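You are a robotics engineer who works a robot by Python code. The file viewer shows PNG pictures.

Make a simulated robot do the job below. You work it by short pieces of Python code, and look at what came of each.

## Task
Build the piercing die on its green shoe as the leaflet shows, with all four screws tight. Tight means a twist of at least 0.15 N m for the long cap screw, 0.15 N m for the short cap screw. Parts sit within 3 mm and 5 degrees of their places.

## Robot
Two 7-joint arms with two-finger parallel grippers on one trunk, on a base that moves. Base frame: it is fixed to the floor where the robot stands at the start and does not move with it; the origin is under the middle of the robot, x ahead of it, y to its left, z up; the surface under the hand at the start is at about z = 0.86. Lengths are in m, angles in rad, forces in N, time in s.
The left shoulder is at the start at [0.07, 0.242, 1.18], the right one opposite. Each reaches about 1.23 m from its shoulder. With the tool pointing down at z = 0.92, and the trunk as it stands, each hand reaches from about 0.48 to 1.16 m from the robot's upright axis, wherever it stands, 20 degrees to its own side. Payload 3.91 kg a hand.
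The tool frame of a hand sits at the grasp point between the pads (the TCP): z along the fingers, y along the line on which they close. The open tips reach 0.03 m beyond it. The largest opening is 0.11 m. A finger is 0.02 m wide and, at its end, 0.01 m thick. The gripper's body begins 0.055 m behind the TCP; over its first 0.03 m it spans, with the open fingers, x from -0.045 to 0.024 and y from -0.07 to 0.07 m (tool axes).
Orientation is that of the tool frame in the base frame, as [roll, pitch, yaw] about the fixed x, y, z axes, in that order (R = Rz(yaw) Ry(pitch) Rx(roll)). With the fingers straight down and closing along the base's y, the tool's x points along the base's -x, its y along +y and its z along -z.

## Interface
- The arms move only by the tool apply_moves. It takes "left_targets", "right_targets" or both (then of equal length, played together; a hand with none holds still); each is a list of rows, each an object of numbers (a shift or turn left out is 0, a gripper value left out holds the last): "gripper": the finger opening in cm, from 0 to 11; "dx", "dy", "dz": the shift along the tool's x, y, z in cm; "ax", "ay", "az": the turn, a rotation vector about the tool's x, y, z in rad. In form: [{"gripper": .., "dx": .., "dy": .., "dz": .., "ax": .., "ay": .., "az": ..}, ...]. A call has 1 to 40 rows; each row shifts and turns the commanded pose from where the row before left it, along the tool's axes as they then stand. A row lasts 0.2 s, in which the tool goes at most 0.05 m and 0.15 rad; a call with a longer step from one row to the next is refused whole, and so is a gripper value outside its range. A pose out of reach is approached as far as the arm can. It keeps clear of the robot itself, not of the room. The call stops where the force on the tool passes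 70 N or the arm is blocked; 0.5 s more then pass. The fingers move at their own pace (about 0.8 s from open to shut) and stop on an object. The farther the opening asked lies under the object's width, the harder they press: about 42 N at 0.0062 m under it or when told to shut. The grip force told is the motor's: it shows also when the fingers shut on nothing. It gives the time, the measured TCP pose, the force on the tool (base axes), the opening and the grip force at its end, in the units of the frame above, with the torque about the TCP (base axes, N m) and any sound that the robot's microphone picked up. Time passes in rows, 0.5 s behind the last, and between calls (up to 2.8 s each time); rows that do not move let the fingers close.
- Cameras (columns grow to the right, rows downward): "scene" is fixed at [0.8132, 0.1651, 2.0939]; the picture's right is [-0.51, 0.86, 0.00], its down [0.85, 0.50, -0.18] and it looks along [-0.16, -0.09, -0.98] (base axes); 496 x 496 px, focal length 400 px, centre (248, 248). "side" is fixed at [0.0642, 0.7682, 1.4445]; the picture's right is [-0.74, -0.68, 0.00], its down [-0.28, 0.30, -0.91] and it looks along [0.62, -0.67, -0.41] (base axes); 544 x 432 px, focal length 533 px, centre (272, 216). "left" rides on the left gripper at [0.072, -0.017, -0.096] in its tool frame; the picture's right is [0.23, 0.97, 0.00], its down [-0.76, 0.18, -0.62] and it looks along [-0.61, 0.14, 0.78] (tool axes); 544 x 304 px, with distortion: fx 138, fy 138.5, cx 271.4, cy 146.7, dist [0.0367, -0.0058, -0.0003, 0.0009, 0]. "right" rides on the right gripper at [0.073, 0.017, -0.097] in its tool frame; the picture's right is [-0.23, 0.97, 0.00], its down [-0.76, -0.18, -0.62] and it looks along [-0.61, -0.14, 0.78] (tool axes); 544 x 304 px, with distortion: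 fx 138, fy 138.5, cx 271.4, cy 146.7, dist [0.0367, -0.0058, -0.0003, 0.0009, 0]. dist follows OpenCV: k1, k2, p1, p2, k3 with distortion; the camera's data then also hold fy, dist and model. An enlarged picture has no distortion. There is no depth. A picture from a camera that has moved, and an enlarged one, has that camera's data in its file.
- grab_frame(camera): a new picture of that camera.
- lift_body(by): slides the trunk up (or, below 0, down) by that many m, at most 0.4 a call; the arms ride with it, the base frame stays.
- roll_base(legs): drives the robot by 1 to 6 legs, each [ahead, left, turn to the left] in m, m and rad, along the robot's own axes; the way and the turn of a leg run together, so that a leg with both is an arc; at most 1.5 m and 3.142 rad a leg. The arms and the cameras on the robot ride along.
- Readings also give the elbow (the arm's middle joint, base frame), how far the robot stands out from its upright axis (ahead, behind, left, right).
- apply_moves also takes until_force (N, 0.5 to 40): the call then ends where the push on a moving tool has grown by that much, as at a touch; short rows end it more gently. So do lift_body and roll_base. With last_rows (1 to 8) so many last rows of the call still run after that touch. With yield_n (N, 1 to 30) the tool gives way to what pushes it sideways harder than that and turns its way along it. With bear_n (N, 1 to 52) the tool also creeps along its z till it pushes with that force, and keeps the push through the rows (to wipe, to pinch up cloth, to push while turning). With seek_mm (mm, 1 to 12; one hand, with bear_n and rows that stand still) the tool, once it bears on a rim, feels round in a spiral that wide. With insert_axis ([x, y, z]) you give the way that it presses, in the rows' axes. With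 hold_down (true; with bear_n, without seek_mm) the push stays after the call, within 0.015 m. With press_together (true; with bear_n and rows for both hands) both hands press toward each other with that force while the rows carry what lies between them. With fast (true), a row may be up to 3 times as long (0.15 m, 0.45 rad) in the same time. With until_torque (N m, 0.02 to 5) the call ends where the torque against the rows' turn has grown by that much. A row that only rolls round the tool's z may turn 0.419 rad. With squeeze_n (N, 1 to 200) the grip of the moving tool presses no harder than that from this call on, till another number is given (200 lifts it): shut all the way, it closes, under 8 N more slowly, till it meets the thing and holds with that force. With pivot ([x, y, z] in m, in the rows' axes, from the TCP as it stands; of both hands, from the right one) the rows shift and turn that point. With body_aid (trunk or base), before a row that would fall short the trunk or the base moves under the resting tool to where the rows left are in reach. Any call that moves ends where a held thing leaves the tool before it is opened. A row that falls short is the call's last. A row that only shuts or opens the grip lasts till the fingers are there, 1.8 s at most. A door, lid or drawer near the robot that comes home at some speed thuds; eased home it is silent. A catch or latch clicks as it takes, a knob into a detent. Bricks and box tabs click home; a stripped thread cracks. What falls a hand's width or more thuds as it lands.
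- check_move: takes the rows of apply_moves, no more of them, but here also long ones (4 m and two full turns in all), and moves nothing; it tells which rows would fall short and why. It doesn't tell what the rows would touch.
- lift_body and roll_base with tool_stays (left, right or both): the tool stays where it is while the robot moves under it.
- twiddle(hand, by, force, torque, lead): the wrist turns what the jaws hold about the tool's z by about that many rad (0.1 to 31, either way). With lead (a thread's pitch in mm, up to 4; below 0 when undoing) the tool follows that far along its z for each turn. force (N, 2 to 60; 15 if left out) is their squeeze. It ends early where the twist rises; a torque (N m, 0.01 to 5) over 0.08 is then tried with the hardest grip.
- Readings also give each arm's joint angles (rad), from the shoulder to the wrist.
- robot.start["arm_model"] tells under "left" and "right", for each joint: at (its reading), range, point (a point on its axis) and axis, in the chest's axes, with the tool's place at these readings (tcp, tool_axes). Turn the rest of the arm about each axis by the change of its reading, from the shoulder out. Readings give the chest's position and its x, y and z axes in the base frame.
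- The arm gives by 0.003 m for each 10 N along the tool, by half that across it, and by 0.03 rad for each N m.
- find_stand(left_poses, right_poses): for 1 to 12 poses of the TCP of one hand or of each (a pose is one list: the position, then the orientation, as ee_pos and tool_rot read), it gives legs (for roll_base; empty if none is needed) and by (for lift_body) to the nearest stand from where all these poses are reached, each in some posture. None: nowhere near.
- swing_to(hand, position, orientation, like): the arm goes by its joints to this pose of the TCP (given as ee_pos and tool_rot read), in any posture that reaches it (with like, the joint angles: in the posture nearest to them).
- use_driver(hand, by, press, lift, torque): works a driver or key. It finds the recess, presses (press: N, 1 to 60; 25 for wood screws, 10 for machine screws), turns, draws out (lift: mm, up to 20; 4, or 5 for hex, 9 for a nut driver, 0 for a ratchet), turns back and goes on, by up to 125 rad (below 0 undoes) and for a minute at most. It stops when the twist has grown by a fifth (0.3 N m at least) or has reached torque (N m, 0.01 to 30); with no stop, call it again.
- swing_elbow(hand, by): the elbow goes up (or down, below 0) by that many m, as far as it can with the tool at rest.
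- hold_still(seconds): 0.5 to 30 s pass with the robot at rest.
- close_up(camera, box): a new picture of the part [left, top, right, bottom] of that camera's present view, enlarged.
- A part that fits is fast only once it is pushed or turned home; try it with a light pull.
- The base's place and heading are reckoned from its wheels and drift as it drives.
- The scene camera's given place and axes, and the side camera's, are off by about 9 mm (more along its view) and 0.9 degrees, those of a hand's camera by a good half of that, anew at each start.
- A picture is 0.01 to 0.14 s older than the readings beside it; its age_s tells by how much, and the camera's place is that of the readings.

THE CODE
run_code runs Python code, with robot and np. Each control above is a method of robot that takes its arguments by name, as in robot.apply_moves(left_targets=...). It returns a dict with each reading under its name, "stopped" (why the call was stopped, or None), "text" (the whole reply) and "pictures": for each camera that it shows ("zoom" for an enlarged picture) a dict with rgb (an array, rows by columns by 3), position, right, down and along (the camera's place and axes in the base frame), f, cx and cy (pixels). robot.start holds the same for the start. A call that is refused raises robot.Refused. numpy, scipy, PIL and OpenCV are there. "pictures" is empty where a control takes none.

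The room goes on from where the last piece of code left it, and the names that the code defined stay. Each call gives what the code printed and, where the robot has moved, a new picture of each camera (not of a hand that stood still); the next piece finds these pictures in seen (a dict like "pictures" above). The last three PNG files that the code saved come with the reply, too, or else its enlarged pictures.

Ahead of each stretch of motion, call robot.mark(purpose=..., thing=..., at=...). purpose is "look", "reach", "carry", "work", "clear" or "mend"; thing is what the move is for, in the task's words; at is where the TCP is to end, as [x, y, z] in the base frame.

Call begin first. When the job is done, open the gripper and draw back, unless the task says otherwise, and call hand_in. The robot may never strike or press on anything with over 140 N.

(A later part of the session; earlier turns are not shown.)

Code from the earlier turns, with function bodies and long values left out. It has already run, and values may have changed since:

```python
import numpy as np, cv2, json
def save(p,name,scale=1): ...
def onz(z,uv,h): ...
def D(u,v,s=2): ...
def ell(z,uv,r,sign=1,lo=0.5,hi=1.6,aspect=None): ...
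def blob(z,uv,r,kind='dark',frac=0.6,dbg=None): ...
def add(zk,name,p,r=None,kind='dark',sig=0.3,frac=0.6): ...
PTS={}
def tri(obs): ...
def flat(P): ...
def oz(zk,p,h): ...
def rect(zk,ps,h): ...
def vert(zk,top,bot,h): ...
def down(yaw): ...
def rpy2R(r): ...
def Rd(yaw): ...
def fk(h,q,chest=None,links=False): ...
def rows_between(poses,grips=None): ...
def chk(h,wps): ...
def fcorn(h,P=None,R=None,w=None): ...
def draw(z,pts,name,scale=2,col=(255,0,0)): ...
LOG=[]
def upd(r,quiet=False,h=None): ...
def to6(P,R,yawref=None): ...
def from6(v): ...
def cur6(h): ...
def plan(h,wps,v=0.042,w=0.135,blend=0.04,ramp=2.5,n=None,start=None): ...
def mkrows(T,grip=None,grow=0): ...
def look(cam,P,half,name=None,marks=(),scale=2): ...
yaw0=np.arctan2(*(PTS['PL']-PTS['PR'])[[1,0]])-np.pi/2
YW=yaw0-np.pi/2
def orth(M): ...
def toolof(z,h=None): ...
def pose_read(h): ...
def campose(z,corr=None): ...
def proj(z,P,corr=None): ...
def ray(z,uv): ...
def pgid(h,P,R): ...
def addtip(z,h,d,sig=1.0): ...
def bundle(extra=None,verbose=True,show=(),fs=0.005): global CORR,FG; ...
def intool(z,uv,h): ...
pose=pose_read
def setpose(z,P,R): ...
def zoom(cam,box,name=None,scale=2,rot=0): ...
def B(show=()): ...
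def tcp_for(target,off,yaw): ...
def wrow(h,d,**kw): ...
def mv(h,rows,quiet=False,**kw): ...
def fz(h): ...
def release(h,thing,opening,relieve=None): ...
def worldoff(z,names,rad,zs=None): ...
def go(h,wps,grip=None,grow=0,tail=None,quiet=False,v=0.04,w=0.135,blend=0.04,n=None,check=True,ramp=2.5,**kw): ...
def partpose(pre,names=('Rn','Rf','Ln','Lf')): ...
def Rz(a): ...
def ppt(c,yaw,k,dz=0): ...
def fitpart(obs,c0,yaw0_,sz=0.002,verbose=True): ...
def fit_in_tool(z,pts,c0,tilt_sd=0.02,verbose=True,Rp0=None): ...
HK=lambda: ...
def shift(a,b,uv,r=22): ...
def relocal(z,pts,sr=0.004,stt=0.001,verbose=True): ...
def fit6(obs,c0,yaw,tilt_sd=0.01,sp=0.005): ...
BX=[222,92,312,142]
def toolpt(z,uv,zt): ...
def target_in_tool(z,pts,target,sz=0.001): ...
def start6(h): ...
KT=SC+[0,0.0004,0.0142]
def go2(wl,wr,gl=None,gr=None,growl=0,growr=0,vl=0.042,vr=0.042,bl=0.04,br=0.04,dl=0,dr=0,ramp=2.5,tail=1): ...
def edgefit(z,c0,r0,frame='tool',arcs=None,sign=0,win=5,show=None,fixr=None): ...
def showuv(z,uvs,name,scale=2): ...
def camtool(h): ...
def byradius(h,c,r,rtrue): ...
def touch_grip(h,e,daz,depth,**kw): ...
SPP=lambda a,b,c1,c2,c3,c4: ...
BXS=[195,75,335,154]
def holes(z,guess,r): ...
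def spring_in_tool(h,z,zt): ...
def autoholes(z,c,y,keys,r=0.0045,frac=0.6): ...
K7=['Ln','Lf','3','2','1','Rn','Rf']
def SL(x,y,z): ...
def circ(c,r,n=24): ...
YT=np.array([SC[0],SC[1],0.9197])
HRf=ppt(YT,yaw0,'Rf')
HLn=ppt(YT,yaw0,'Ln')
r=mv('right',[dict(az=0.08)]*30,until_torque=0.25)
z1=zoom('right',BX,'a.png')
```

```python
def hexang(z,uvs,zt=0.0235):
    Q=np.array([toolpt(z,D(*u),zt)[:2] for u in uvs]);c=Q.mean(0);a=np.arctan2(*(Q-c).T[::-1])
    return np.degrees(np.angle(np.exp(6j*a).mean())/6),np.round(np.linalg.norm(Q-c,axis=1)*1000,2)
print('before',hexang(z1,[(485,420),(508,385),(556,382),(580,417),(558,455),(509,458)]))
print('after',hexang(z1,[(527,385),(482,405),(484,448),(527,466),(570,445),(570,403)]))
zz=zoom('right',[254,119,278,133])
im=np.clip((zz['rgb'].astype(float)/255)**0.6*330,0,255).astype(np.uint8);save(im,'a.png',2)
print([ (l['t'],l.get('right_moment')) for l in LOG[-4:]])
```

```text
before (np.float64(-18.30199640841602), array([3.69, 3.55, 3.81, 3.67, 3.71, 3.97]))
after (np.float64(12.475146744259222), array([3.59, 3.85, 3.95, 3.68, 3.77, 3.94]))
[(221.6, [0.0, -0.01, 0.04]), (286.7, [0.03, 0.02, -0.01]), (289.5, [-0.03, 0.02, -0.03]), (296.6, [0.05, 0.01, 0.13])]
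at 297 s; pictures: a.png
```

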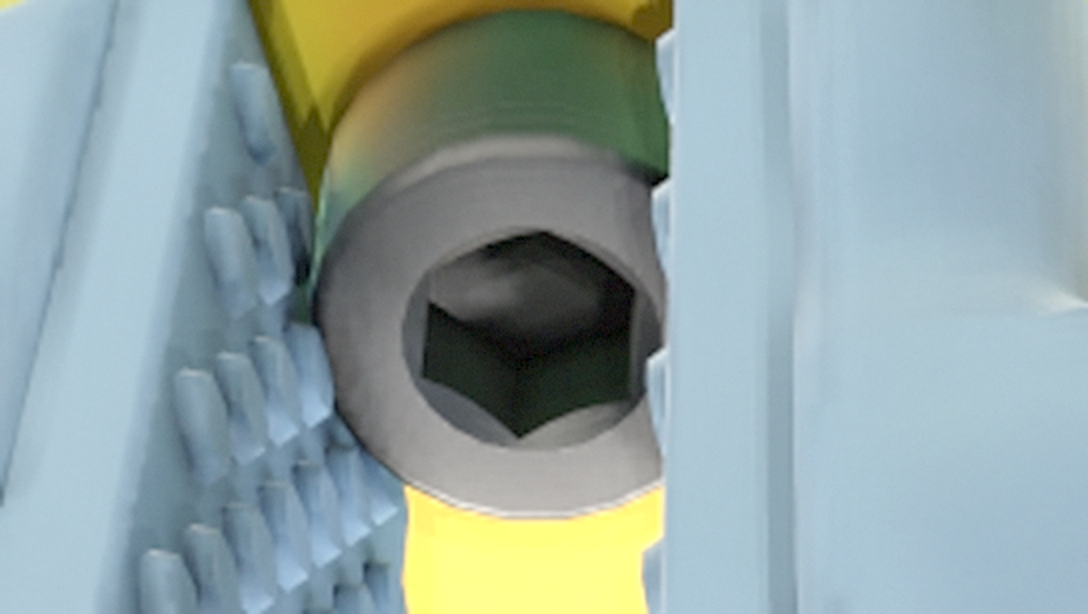

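```python
print('now',hexang(zz,[(540,230),(428,272),(422,378),(520,438),(628,398),(637,290)]))
r=mv('right',[dict(az=0.07)]*5,until_torque=0.25)
zz2=zoom('right',[254,119,278,133])
im=np.clip((zz2['rgb'].astype(float)/255)**0.6*330,0,255).astype(np.uint8);save(im,'a.png',2)
```

```text
now (np.float64(18.82506415195159), array([3.51, 3.55, 3.5 , 3.54, 3.56, 3.5 ]))
t: 297.8 | right_ee_pos: [0.5504, -0.0061, 0.9507] | right_tool_rot: [3.131, -0.003, -1.057] | right_contact_force: [0.3, 1.1, -0.6] | right_moment: [0.08, -0.01, 0.01] | right_gripper_width: 0.0115 | right_grip_force: 42.4 | right joints allow a turn about the tool's z of: [0.349, -5.585]
at 298 s; pictures: scene, right, side, a.png
```

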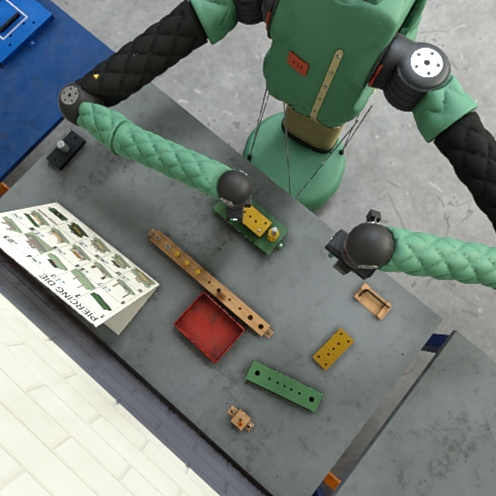

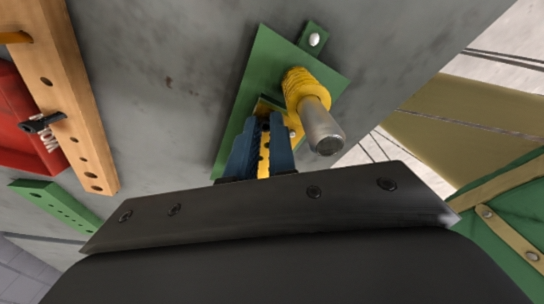

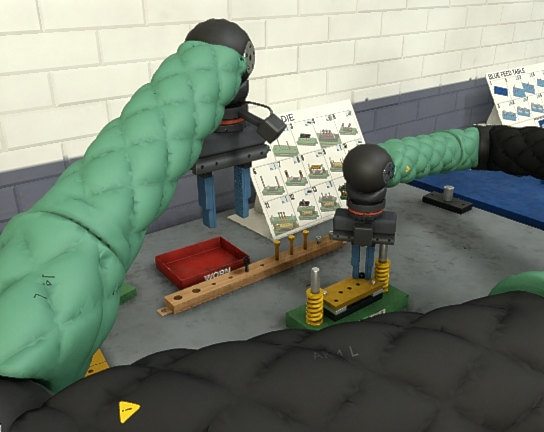

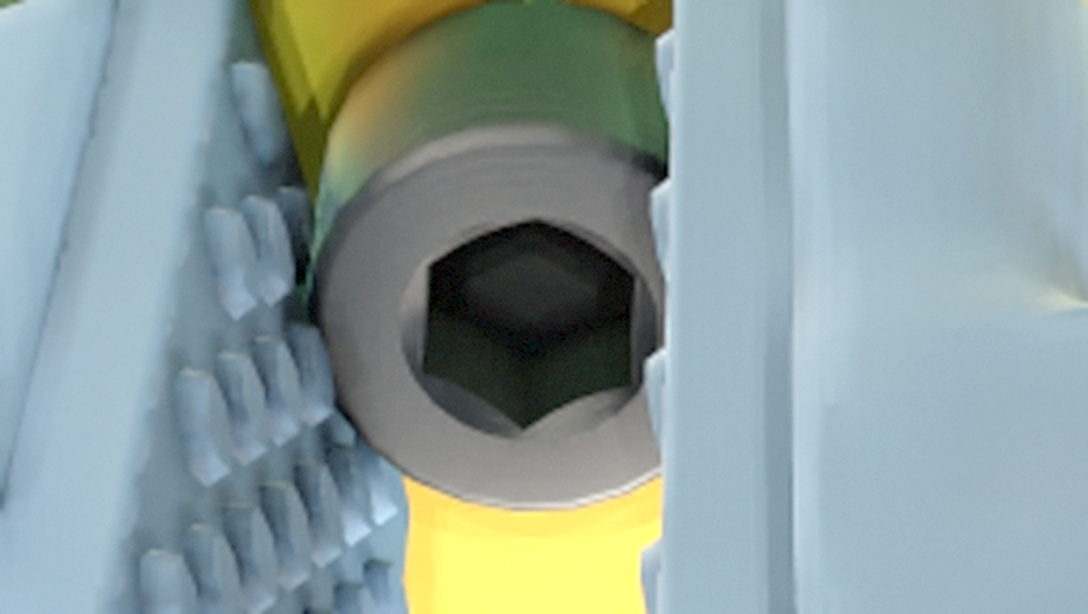

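```python
r=upd(robot.twiddle(hand='right',by=8,force=20,torque=0.25,lead=0.4),h='right')
print(r['stopped'])
zs=look('side',HRf+[0,0,0.005],10,'b.png',marks=circ(HRf+[0,0,0.008],0.0065,16)+circ(HRf,0.0065,16))
z1=zoom('right',BX,'a.png')
```

```text
t: 331.3 | right_ee_pos: [0.5483, -0.0065, 0.9531] | right_tool_rot: [3.132, 0.01, 0.101] | right_contact_force: [0.5, -0.2, 0.3] | right_mean force: [0.65, -0.21, 0.15] | right_moment: [-0.02, -0.01, -0.03] | right_gripper_width: 0.0205 | right_grip_force: 0.0 | fingers rolled: 4.538 | strokes: 4 | stopped: it turns too hard, or the strokes slip, at about 0.23 N m
it turns too hard, or the strokes slip, at about 0.23 N m
at 331 s; pictures: scene, right, side, b.png, a.png
```

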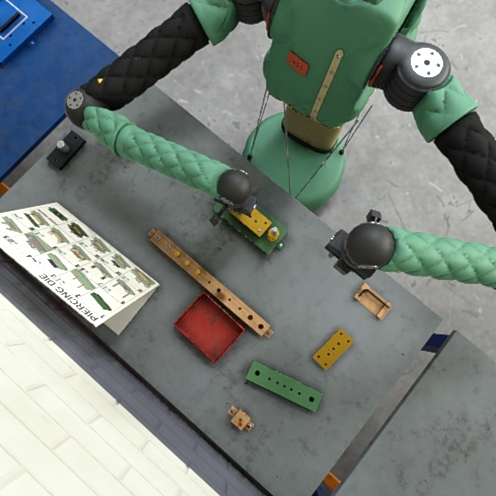

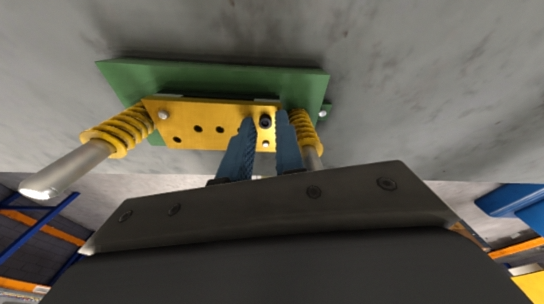

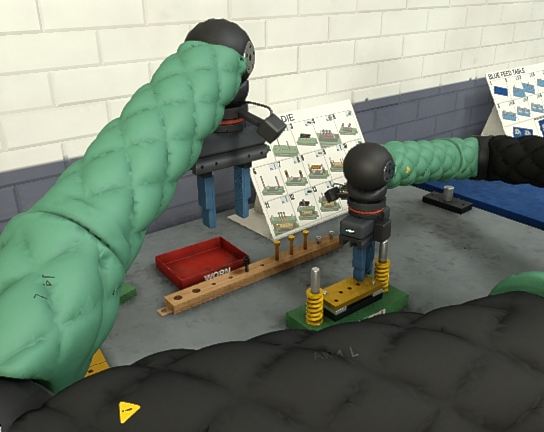

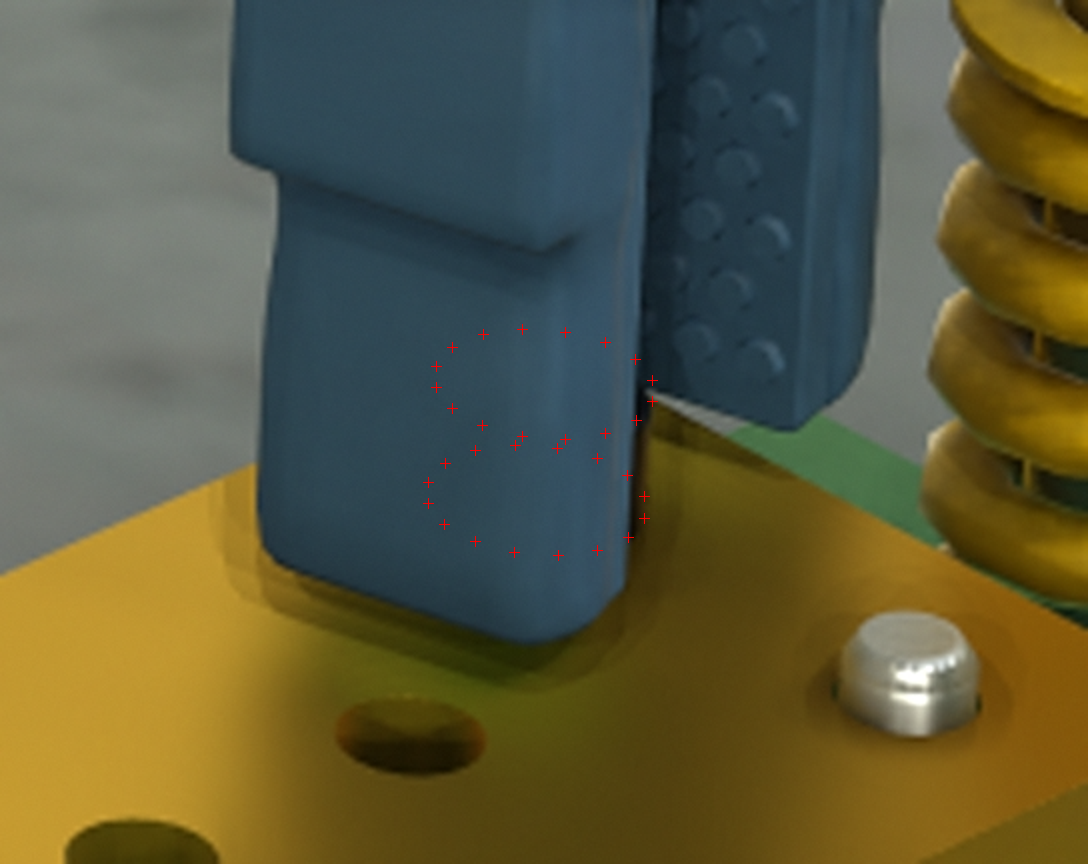

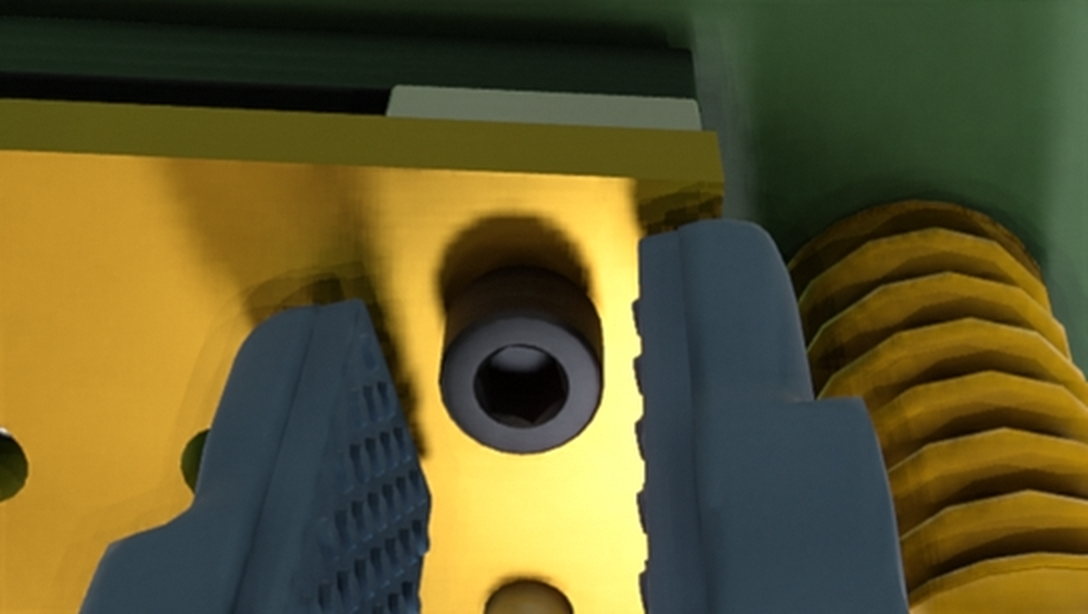

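```python
zs=look('side',KT+[0,0,0.02],50,'b.png',marks=[ppt(YT,yaw0,k) for k in K7])
zl=look('left',ppt(YT,yaw0,'2'),50,'c.png',marks=[ppt(YT,yaw0,k) for k in K7])
for z_,ks in ((zs,['Ln','3','2']),(zl,['Ln','3','2'])):
    for (_,k,u) in autoholes(z_,YT,yaw0,ks): print(z_['cam'],k,np.round(Rz(yaw0).T@(onz(z_,u,0.9197)-ppt(YT,yaw0,k))*1000,2))
z1=zoom('right',[120,50,340,174],'a.png')
```

```text
side Ln [ 1.47 -0.79  0.  ]
side 3 [ 1.22 -0.73  0.  ]
side 2 [ 0.98 -0.62  0.  ]
left Ln [ 2.55 -1.53  0.  ]
left 3 [ 2.37 -1.57  0.  ]
left 2 [ 2.23 -1.56  0.  ]
at 331 s; pictures: b.png, c.png, a.png
```

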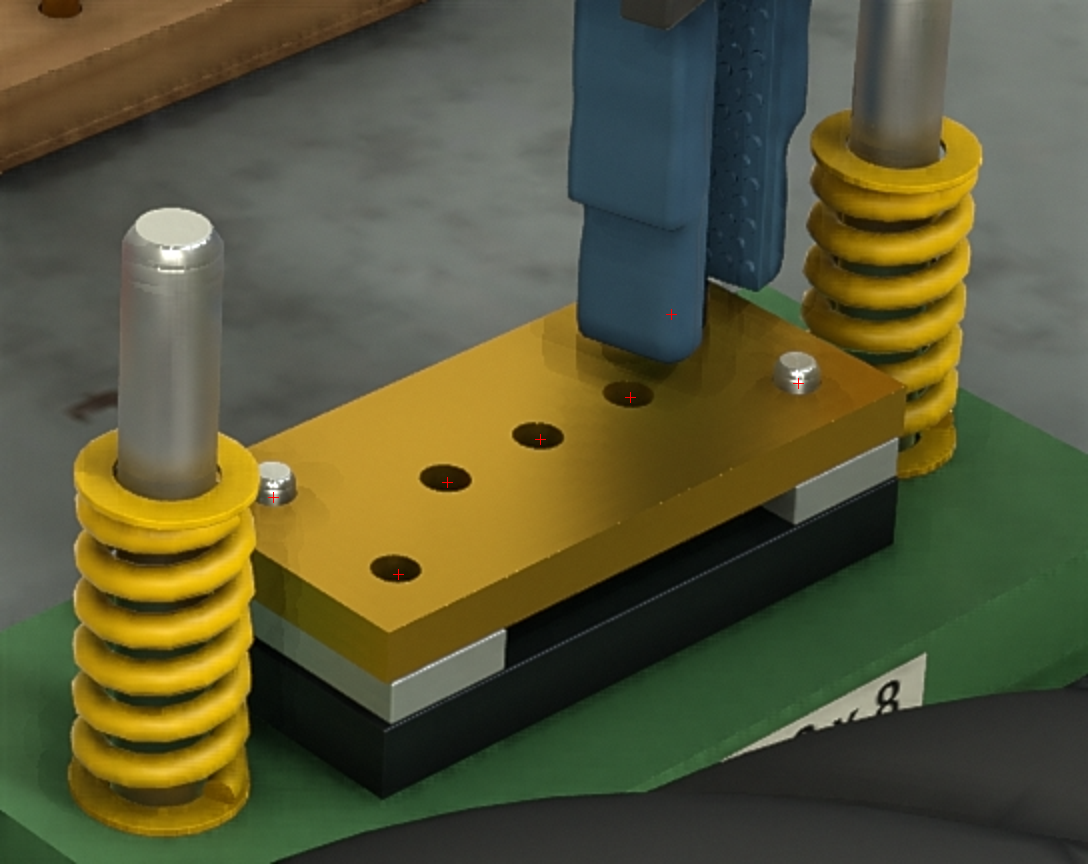

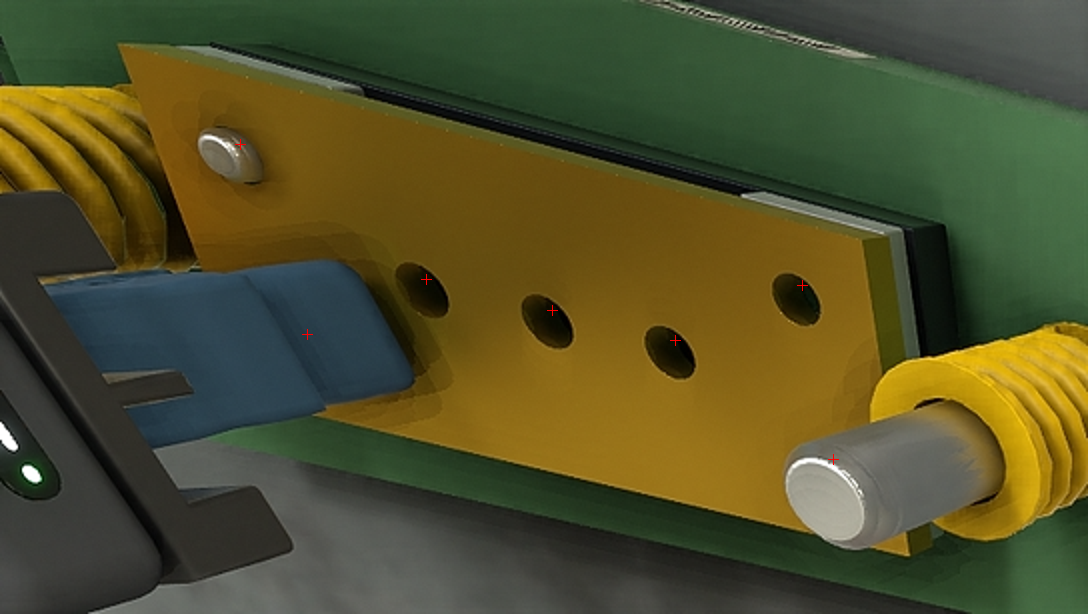

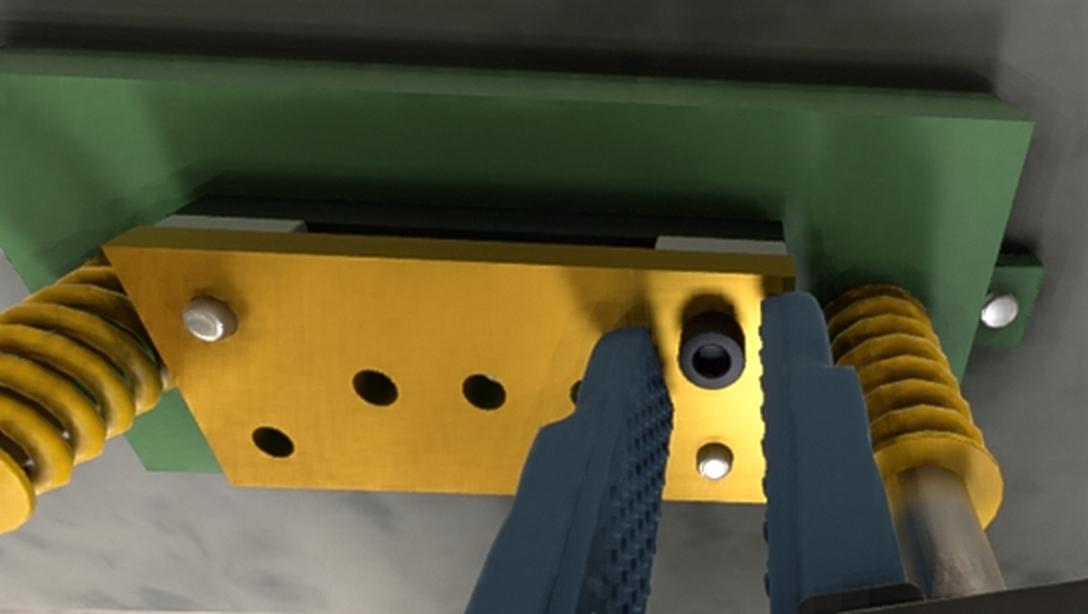

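```python
L2=PTS['ls2'].copy()
robot.mark(purpose='reach',thing='long cap screw',at=[float(L2[0]),float(L2[1]),0.934])
s=cur6('right');print(s)
r=go('right',[[s[0]+0.001,s[1]+0.001,0.982,s[3]],[L2[0]-0.03,L2[1]-0.01,0.975,YW],[L2[0]+0.002,L2[1],0.9495,YW]],grip=2.8,grow=5,v=0.035,blend=[0.018,0.035],tail=[{}],squeeze_n=200)
z1=zoom('right',BXS,'a.png')
zs=look('side',L2,40,'b.png',marks=[L2]+list(fcorn('right').values()))
zl=look('left',ppt(YT,yaw0,'2'),50,'c.png',marks=[ppt(YT,yaw0,k) for k in K7])
```

```text
[ 0.5483 -0.0065  0.9531 -3.0406  0.0096 -0.01  ]
t: 334.4 | right_ee_pos: [0.7842, 0.0763, 0.9487] | right_tool_rot: [-3.139, 0.003, 1.404] | right_contact_force: [-0.2, -0.3, -0.1] | right_moment: [-0.01, -0.01, 0.01] | right_gripper_width: 0.0284 | right_grip_force: 0.0 | right joints allow a turn about the tool's z of: [3.142, -2.793]
  rows 14 err [ 0.3  0.8 -0.8  2.  -2.6 -3. ]
at 334 s; pictures: scene, right, side, a.png, b.png, c.png
```

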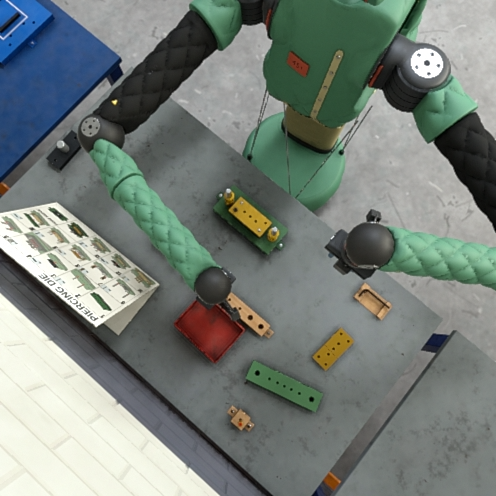

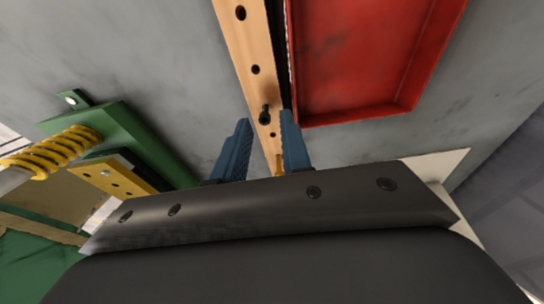

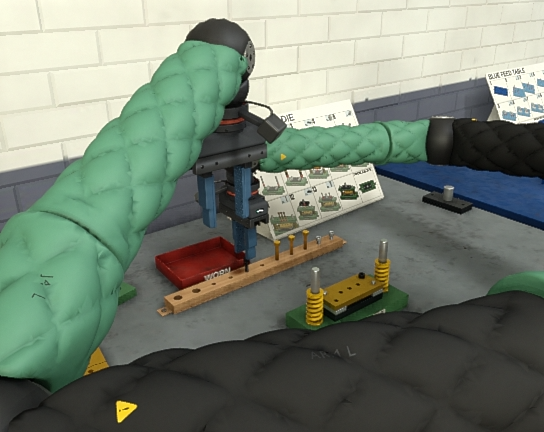

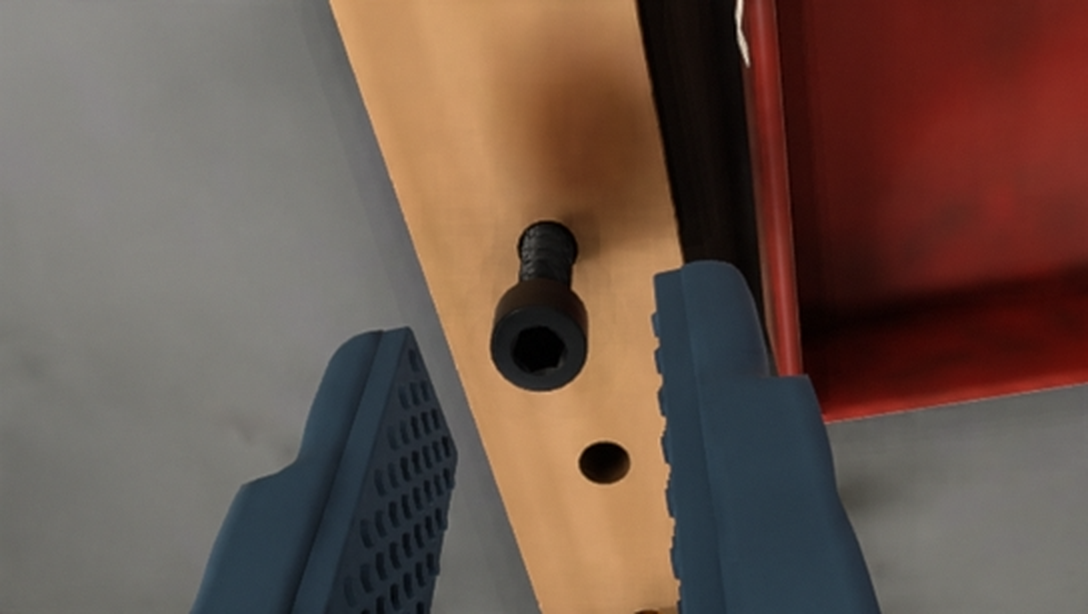

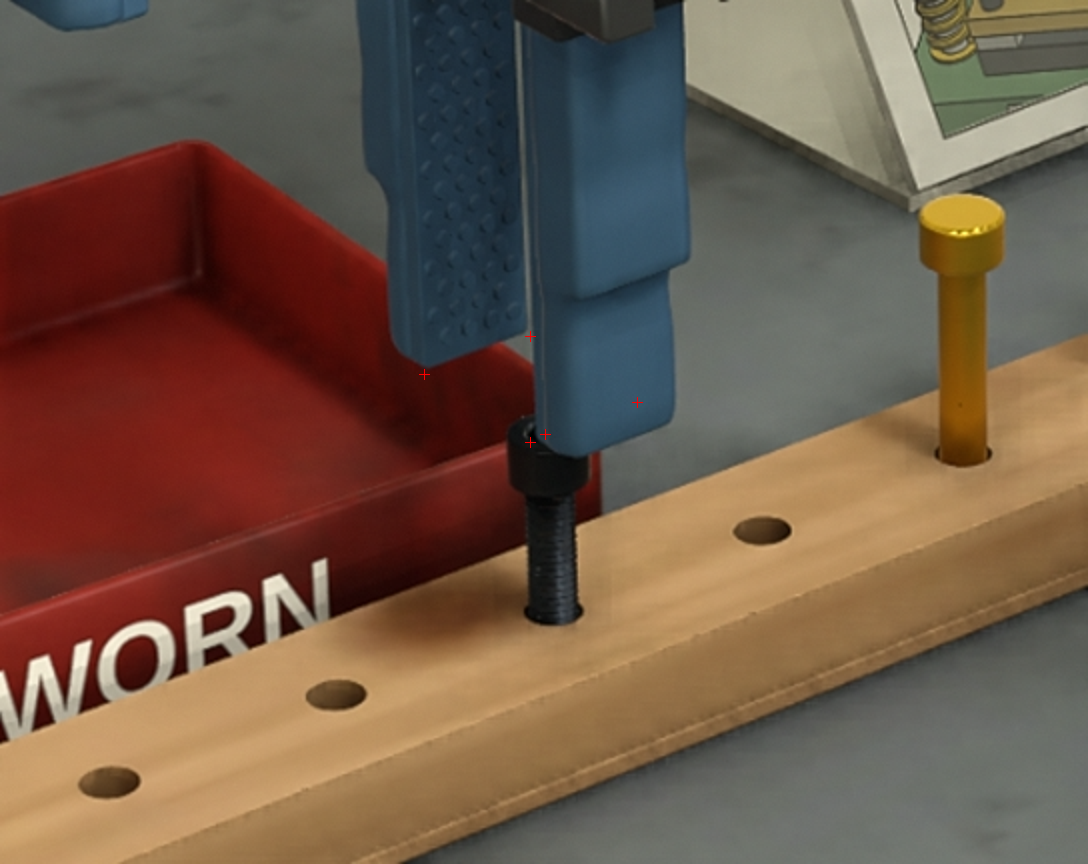

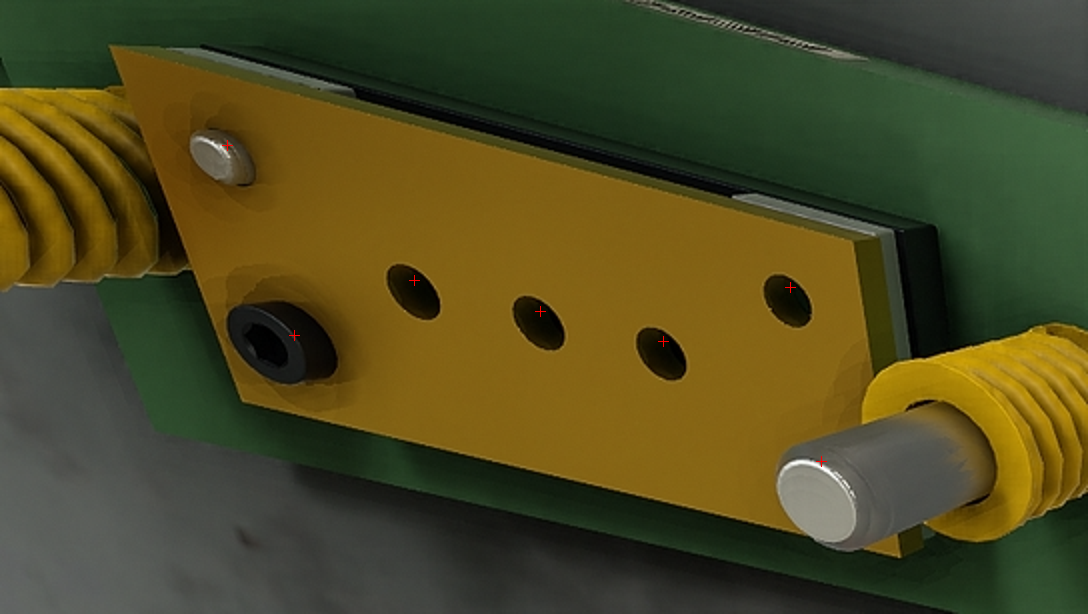

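```python
P,R=pose('right')
e=toolpt(z1,D(539,347),0.0385);c,rad,res=edgefit(z1,e,0.0065,arcs=[(60,300)]);print(c*1000,rad*1000,res)
ex,ey=(c[0]-0.0004)*100,(c[1]+0.0002)*100
rows=[dict(dx=ex*0.65,dy=ey*0.65,dz=0.45),dict(dx=ex*0.35,dy=ey*0.35,dz=0.7),dict(dz=0.42,gripper=2.0),dict(gripper=0)]
r=mv('right',rows)
z1=zoom('right',BX,'a.png')
zs=look('side',L2,25,'b.png',marks=list(fcorn('right').values()))
```

```text
[-0.9138 -2.1232 38.5   ] 6.412244336025037 0.06177485562723542
t: 335.8 | right_ee_pos: [0.7833, 0.0747, 0.9329] | right_tool_rot: [-3.137, 0.009, 1.406] | right_contact_force: [-0.2, -0.1, 0.1] | right_moment: [0.02, -0.03, 0.04] | right_gripper_width: 0.0121 | right_grip_force: 41.9 | right joints allow a turn about the tool's z of: [3.316, -2.793]
at 336 s; pictures: scene, right, side, a.png, b.png
```

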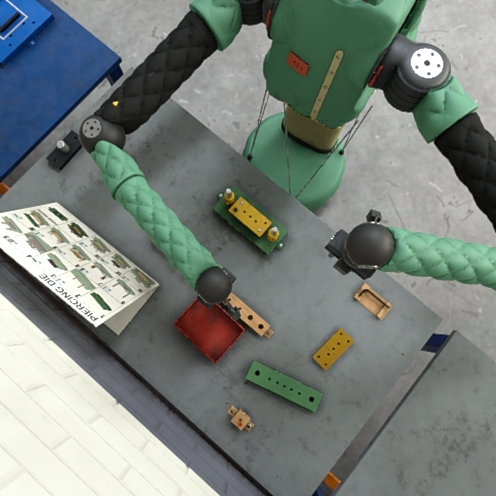

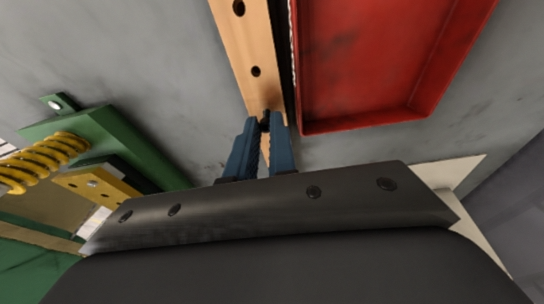

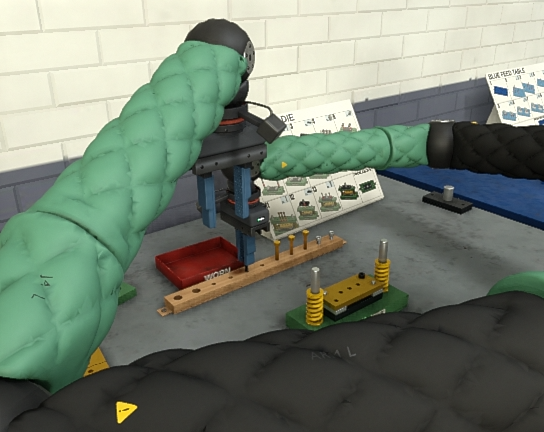

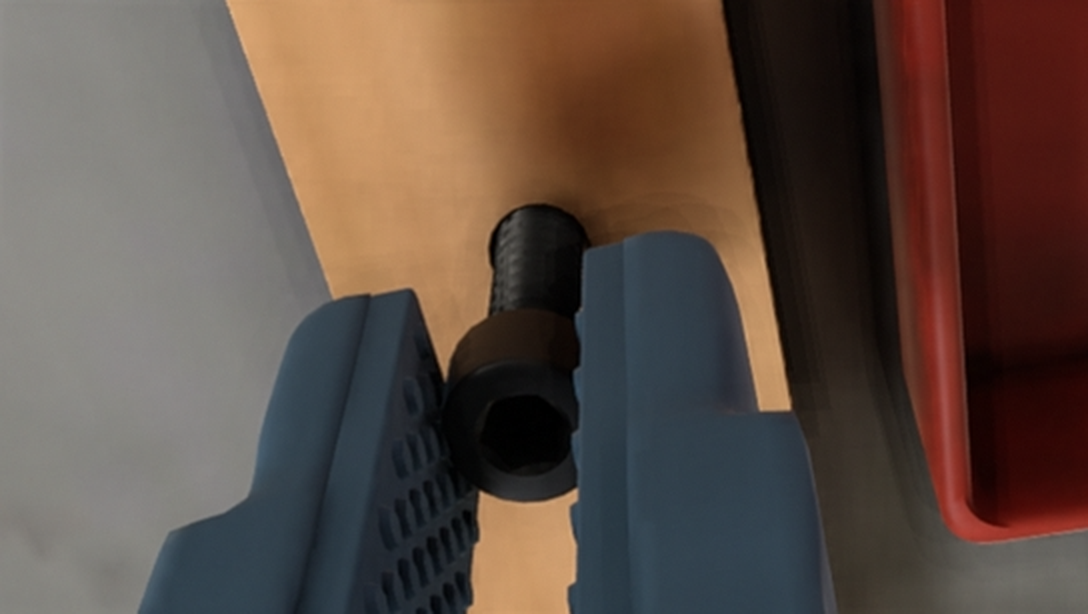

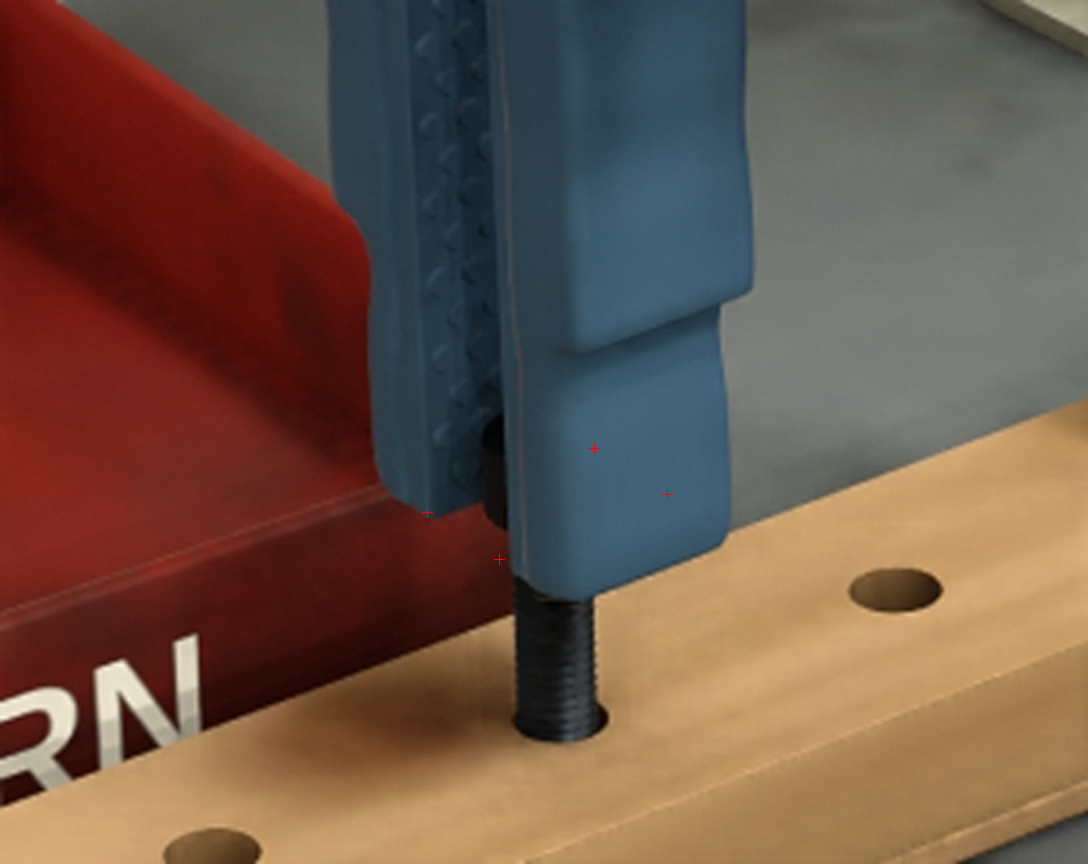

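```python
P,R=pose('right')
hd=toolpt(z1,D(525,434),0.022);print('head',hd*1000)
HL2=HLn+Rz(yaw0)@np.array([0.0013,-0.0008,0])
robot.mark(purpose='carry',thing='long cap screw',at=[float(HL2[0]),float(HL2[1]),0.954])
r=go('right',[[P[0],P[1],1.005,YW],[HL2[0]+0.015,HL2[1]-0.003,1.008,YW],[HL2[0],HL2[1],0.9945,YW]],v=0.032,blend=[0.04,0.03],ramp=3,tail=[{}])
z1=zoom('right',BX,'a.png')
zs=look('side',HL2+[0,0,0.015],25,'b.png',marks=[HL2])
zl=look('left',HL2+[0,0,0.01],22,'c.png',marks=[HL2])
```

```text
head [-0.0396 -0.1803 22.    ]
t: 338.6 | right_ee_pos: [0.5386, 0.0934, 0.9951] | right_tool_rot: [-3.138, 0.001, 1.403] | right_contact_force: [-0.5, -0.1, -1.1] | right_moment: [0.02, 0.01, 0.02] | right_gripper_width: 0.0121 | right_grip_force: 42.1 | right joints allow a turn about the tool's z of: [2.618, -3.316]
  rows 13 err [ 0.3  1.2  0.6  1.  -3.6 -1. ]
at 339 s; pictures: scene, right, side, a.png, b.png, c.png
```

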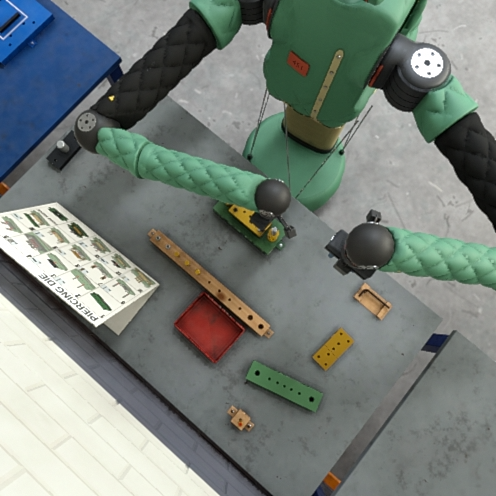

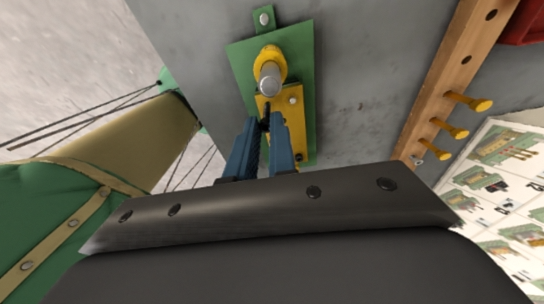

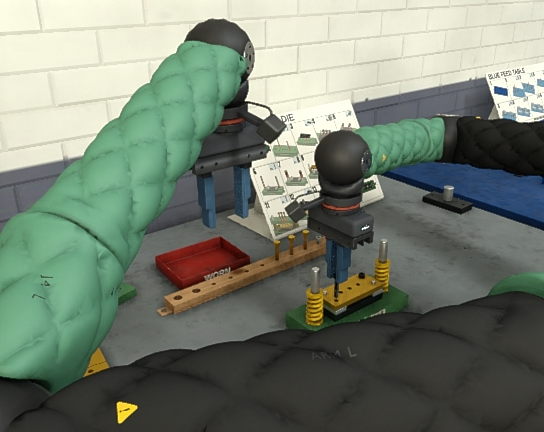

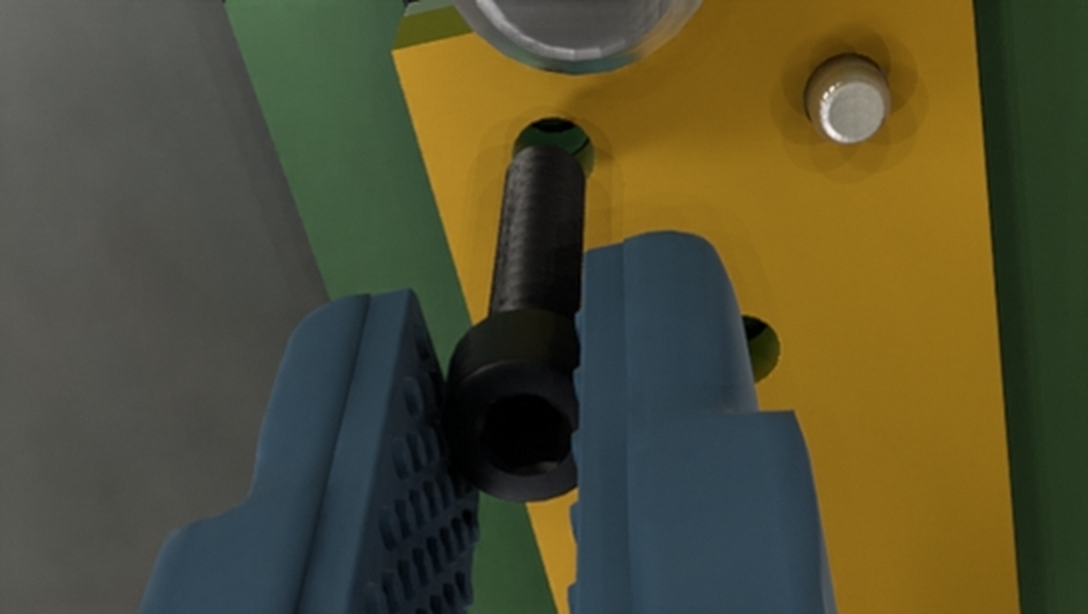

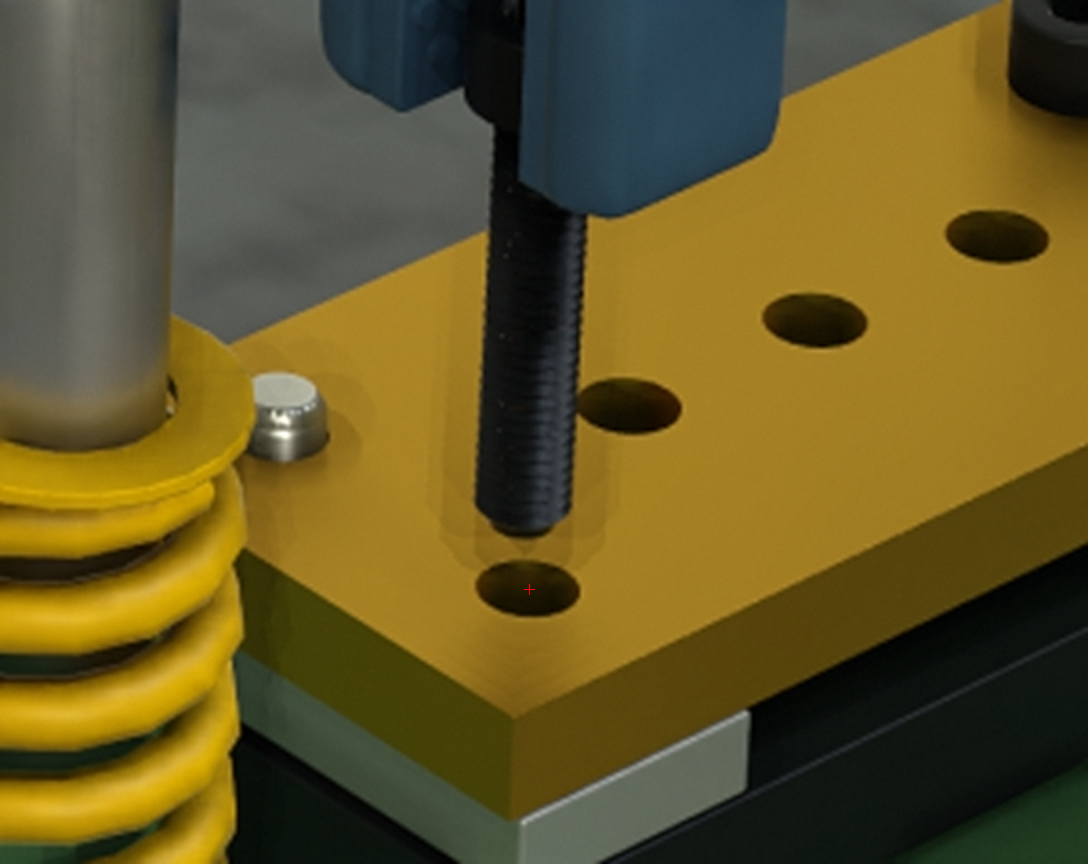

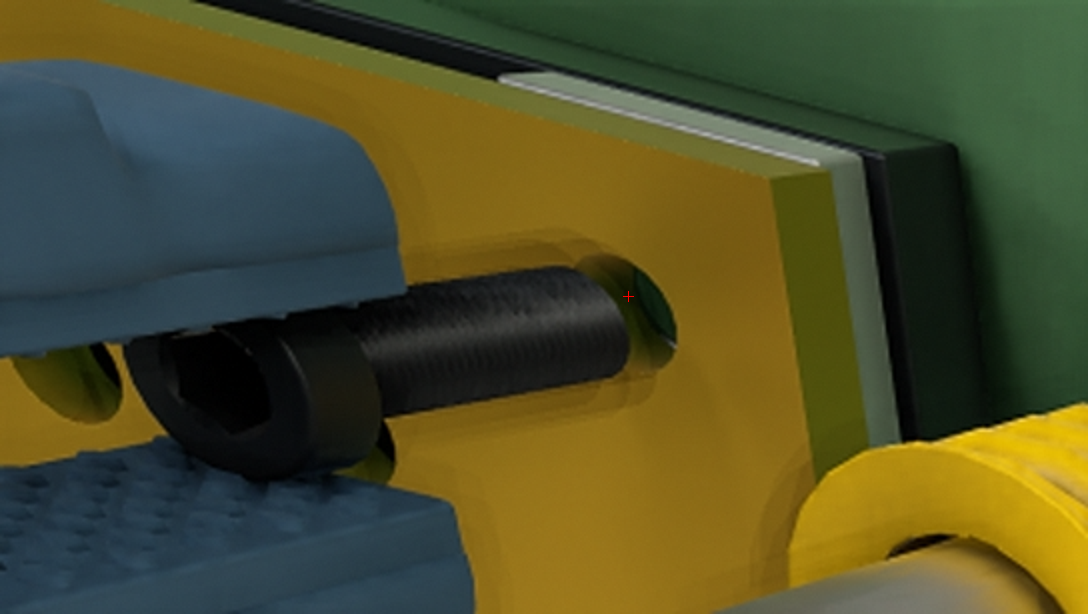

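```python
tip=tri([(zs,D(523,505)),(zl,D(580,321))]);hol=tri([(zs,D(527,588)),(zl,D(626,312))])
P,R=pose('right');d1=R.T@(hol-tip)*1000
print('tool mm',np.round(d1,2),'tip in tool',np.round(R.T@(tip-P)*1000,2))
h_=toolpt(z1,D(554,156),P[2]-0.9197)*1000;t_=toolpt(z1,D(546,183),0.0682)*1000;print('hand cam hole',h_,'tip',t_)
d=(d1[:2]+(h_-t_)[:2])/2+[0.2,-0.25];print(d)
assert np.abs(d).max()<2.5
rows=[dict(dx=d[0]/10,dy=d[1]/10,dz=0.25),dict(dz=0.3),dict(dz=0.35),dict(dz=0.4),dict(dz=0.4,dx=0.02,dy=-0.03),dict(dz=0.4,dx=0.02,dy=-0.03)]+[dict(dz=0.42)]*6
r=mv('right',rows,until_force=10)
z1=zoom('right',BX,'a.png')
zs=look('side',HL2+[0,0,0.015],25,'b.png',marks=[HL2])
```

```text
tool mm [-0.99  0.26  8.52] tip in tool [-1.34  1.37 68.  ]
hand cam hole [-0.1805  0.7652 75.4   ] tip [ 0.1785  0.2233 68.2   ]
[-0.4739  0.152 ]
t: 341.8 | right_ee_pos: [0.5368, 0.0927, 0.9536] | right_tool_rot: [-3.137, 0.002, 1.403] | right_contact_force: [-1.1, -2.4, 0.5] | right_moment: [-0.07, 0.05, 0.03] | right_gripper_width: 0.0121 | right_grip_force: 42.5 | right joints allow a turn about the tool's z of: [2.618, -3.316] | stopped in row 12 (right hand): the force on the tool changed by as much as was asked; the commanded pose now lies on the row's line, as far along as the tool got
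at 342 s; pictures: scene, right, side, a.png, b.png
```

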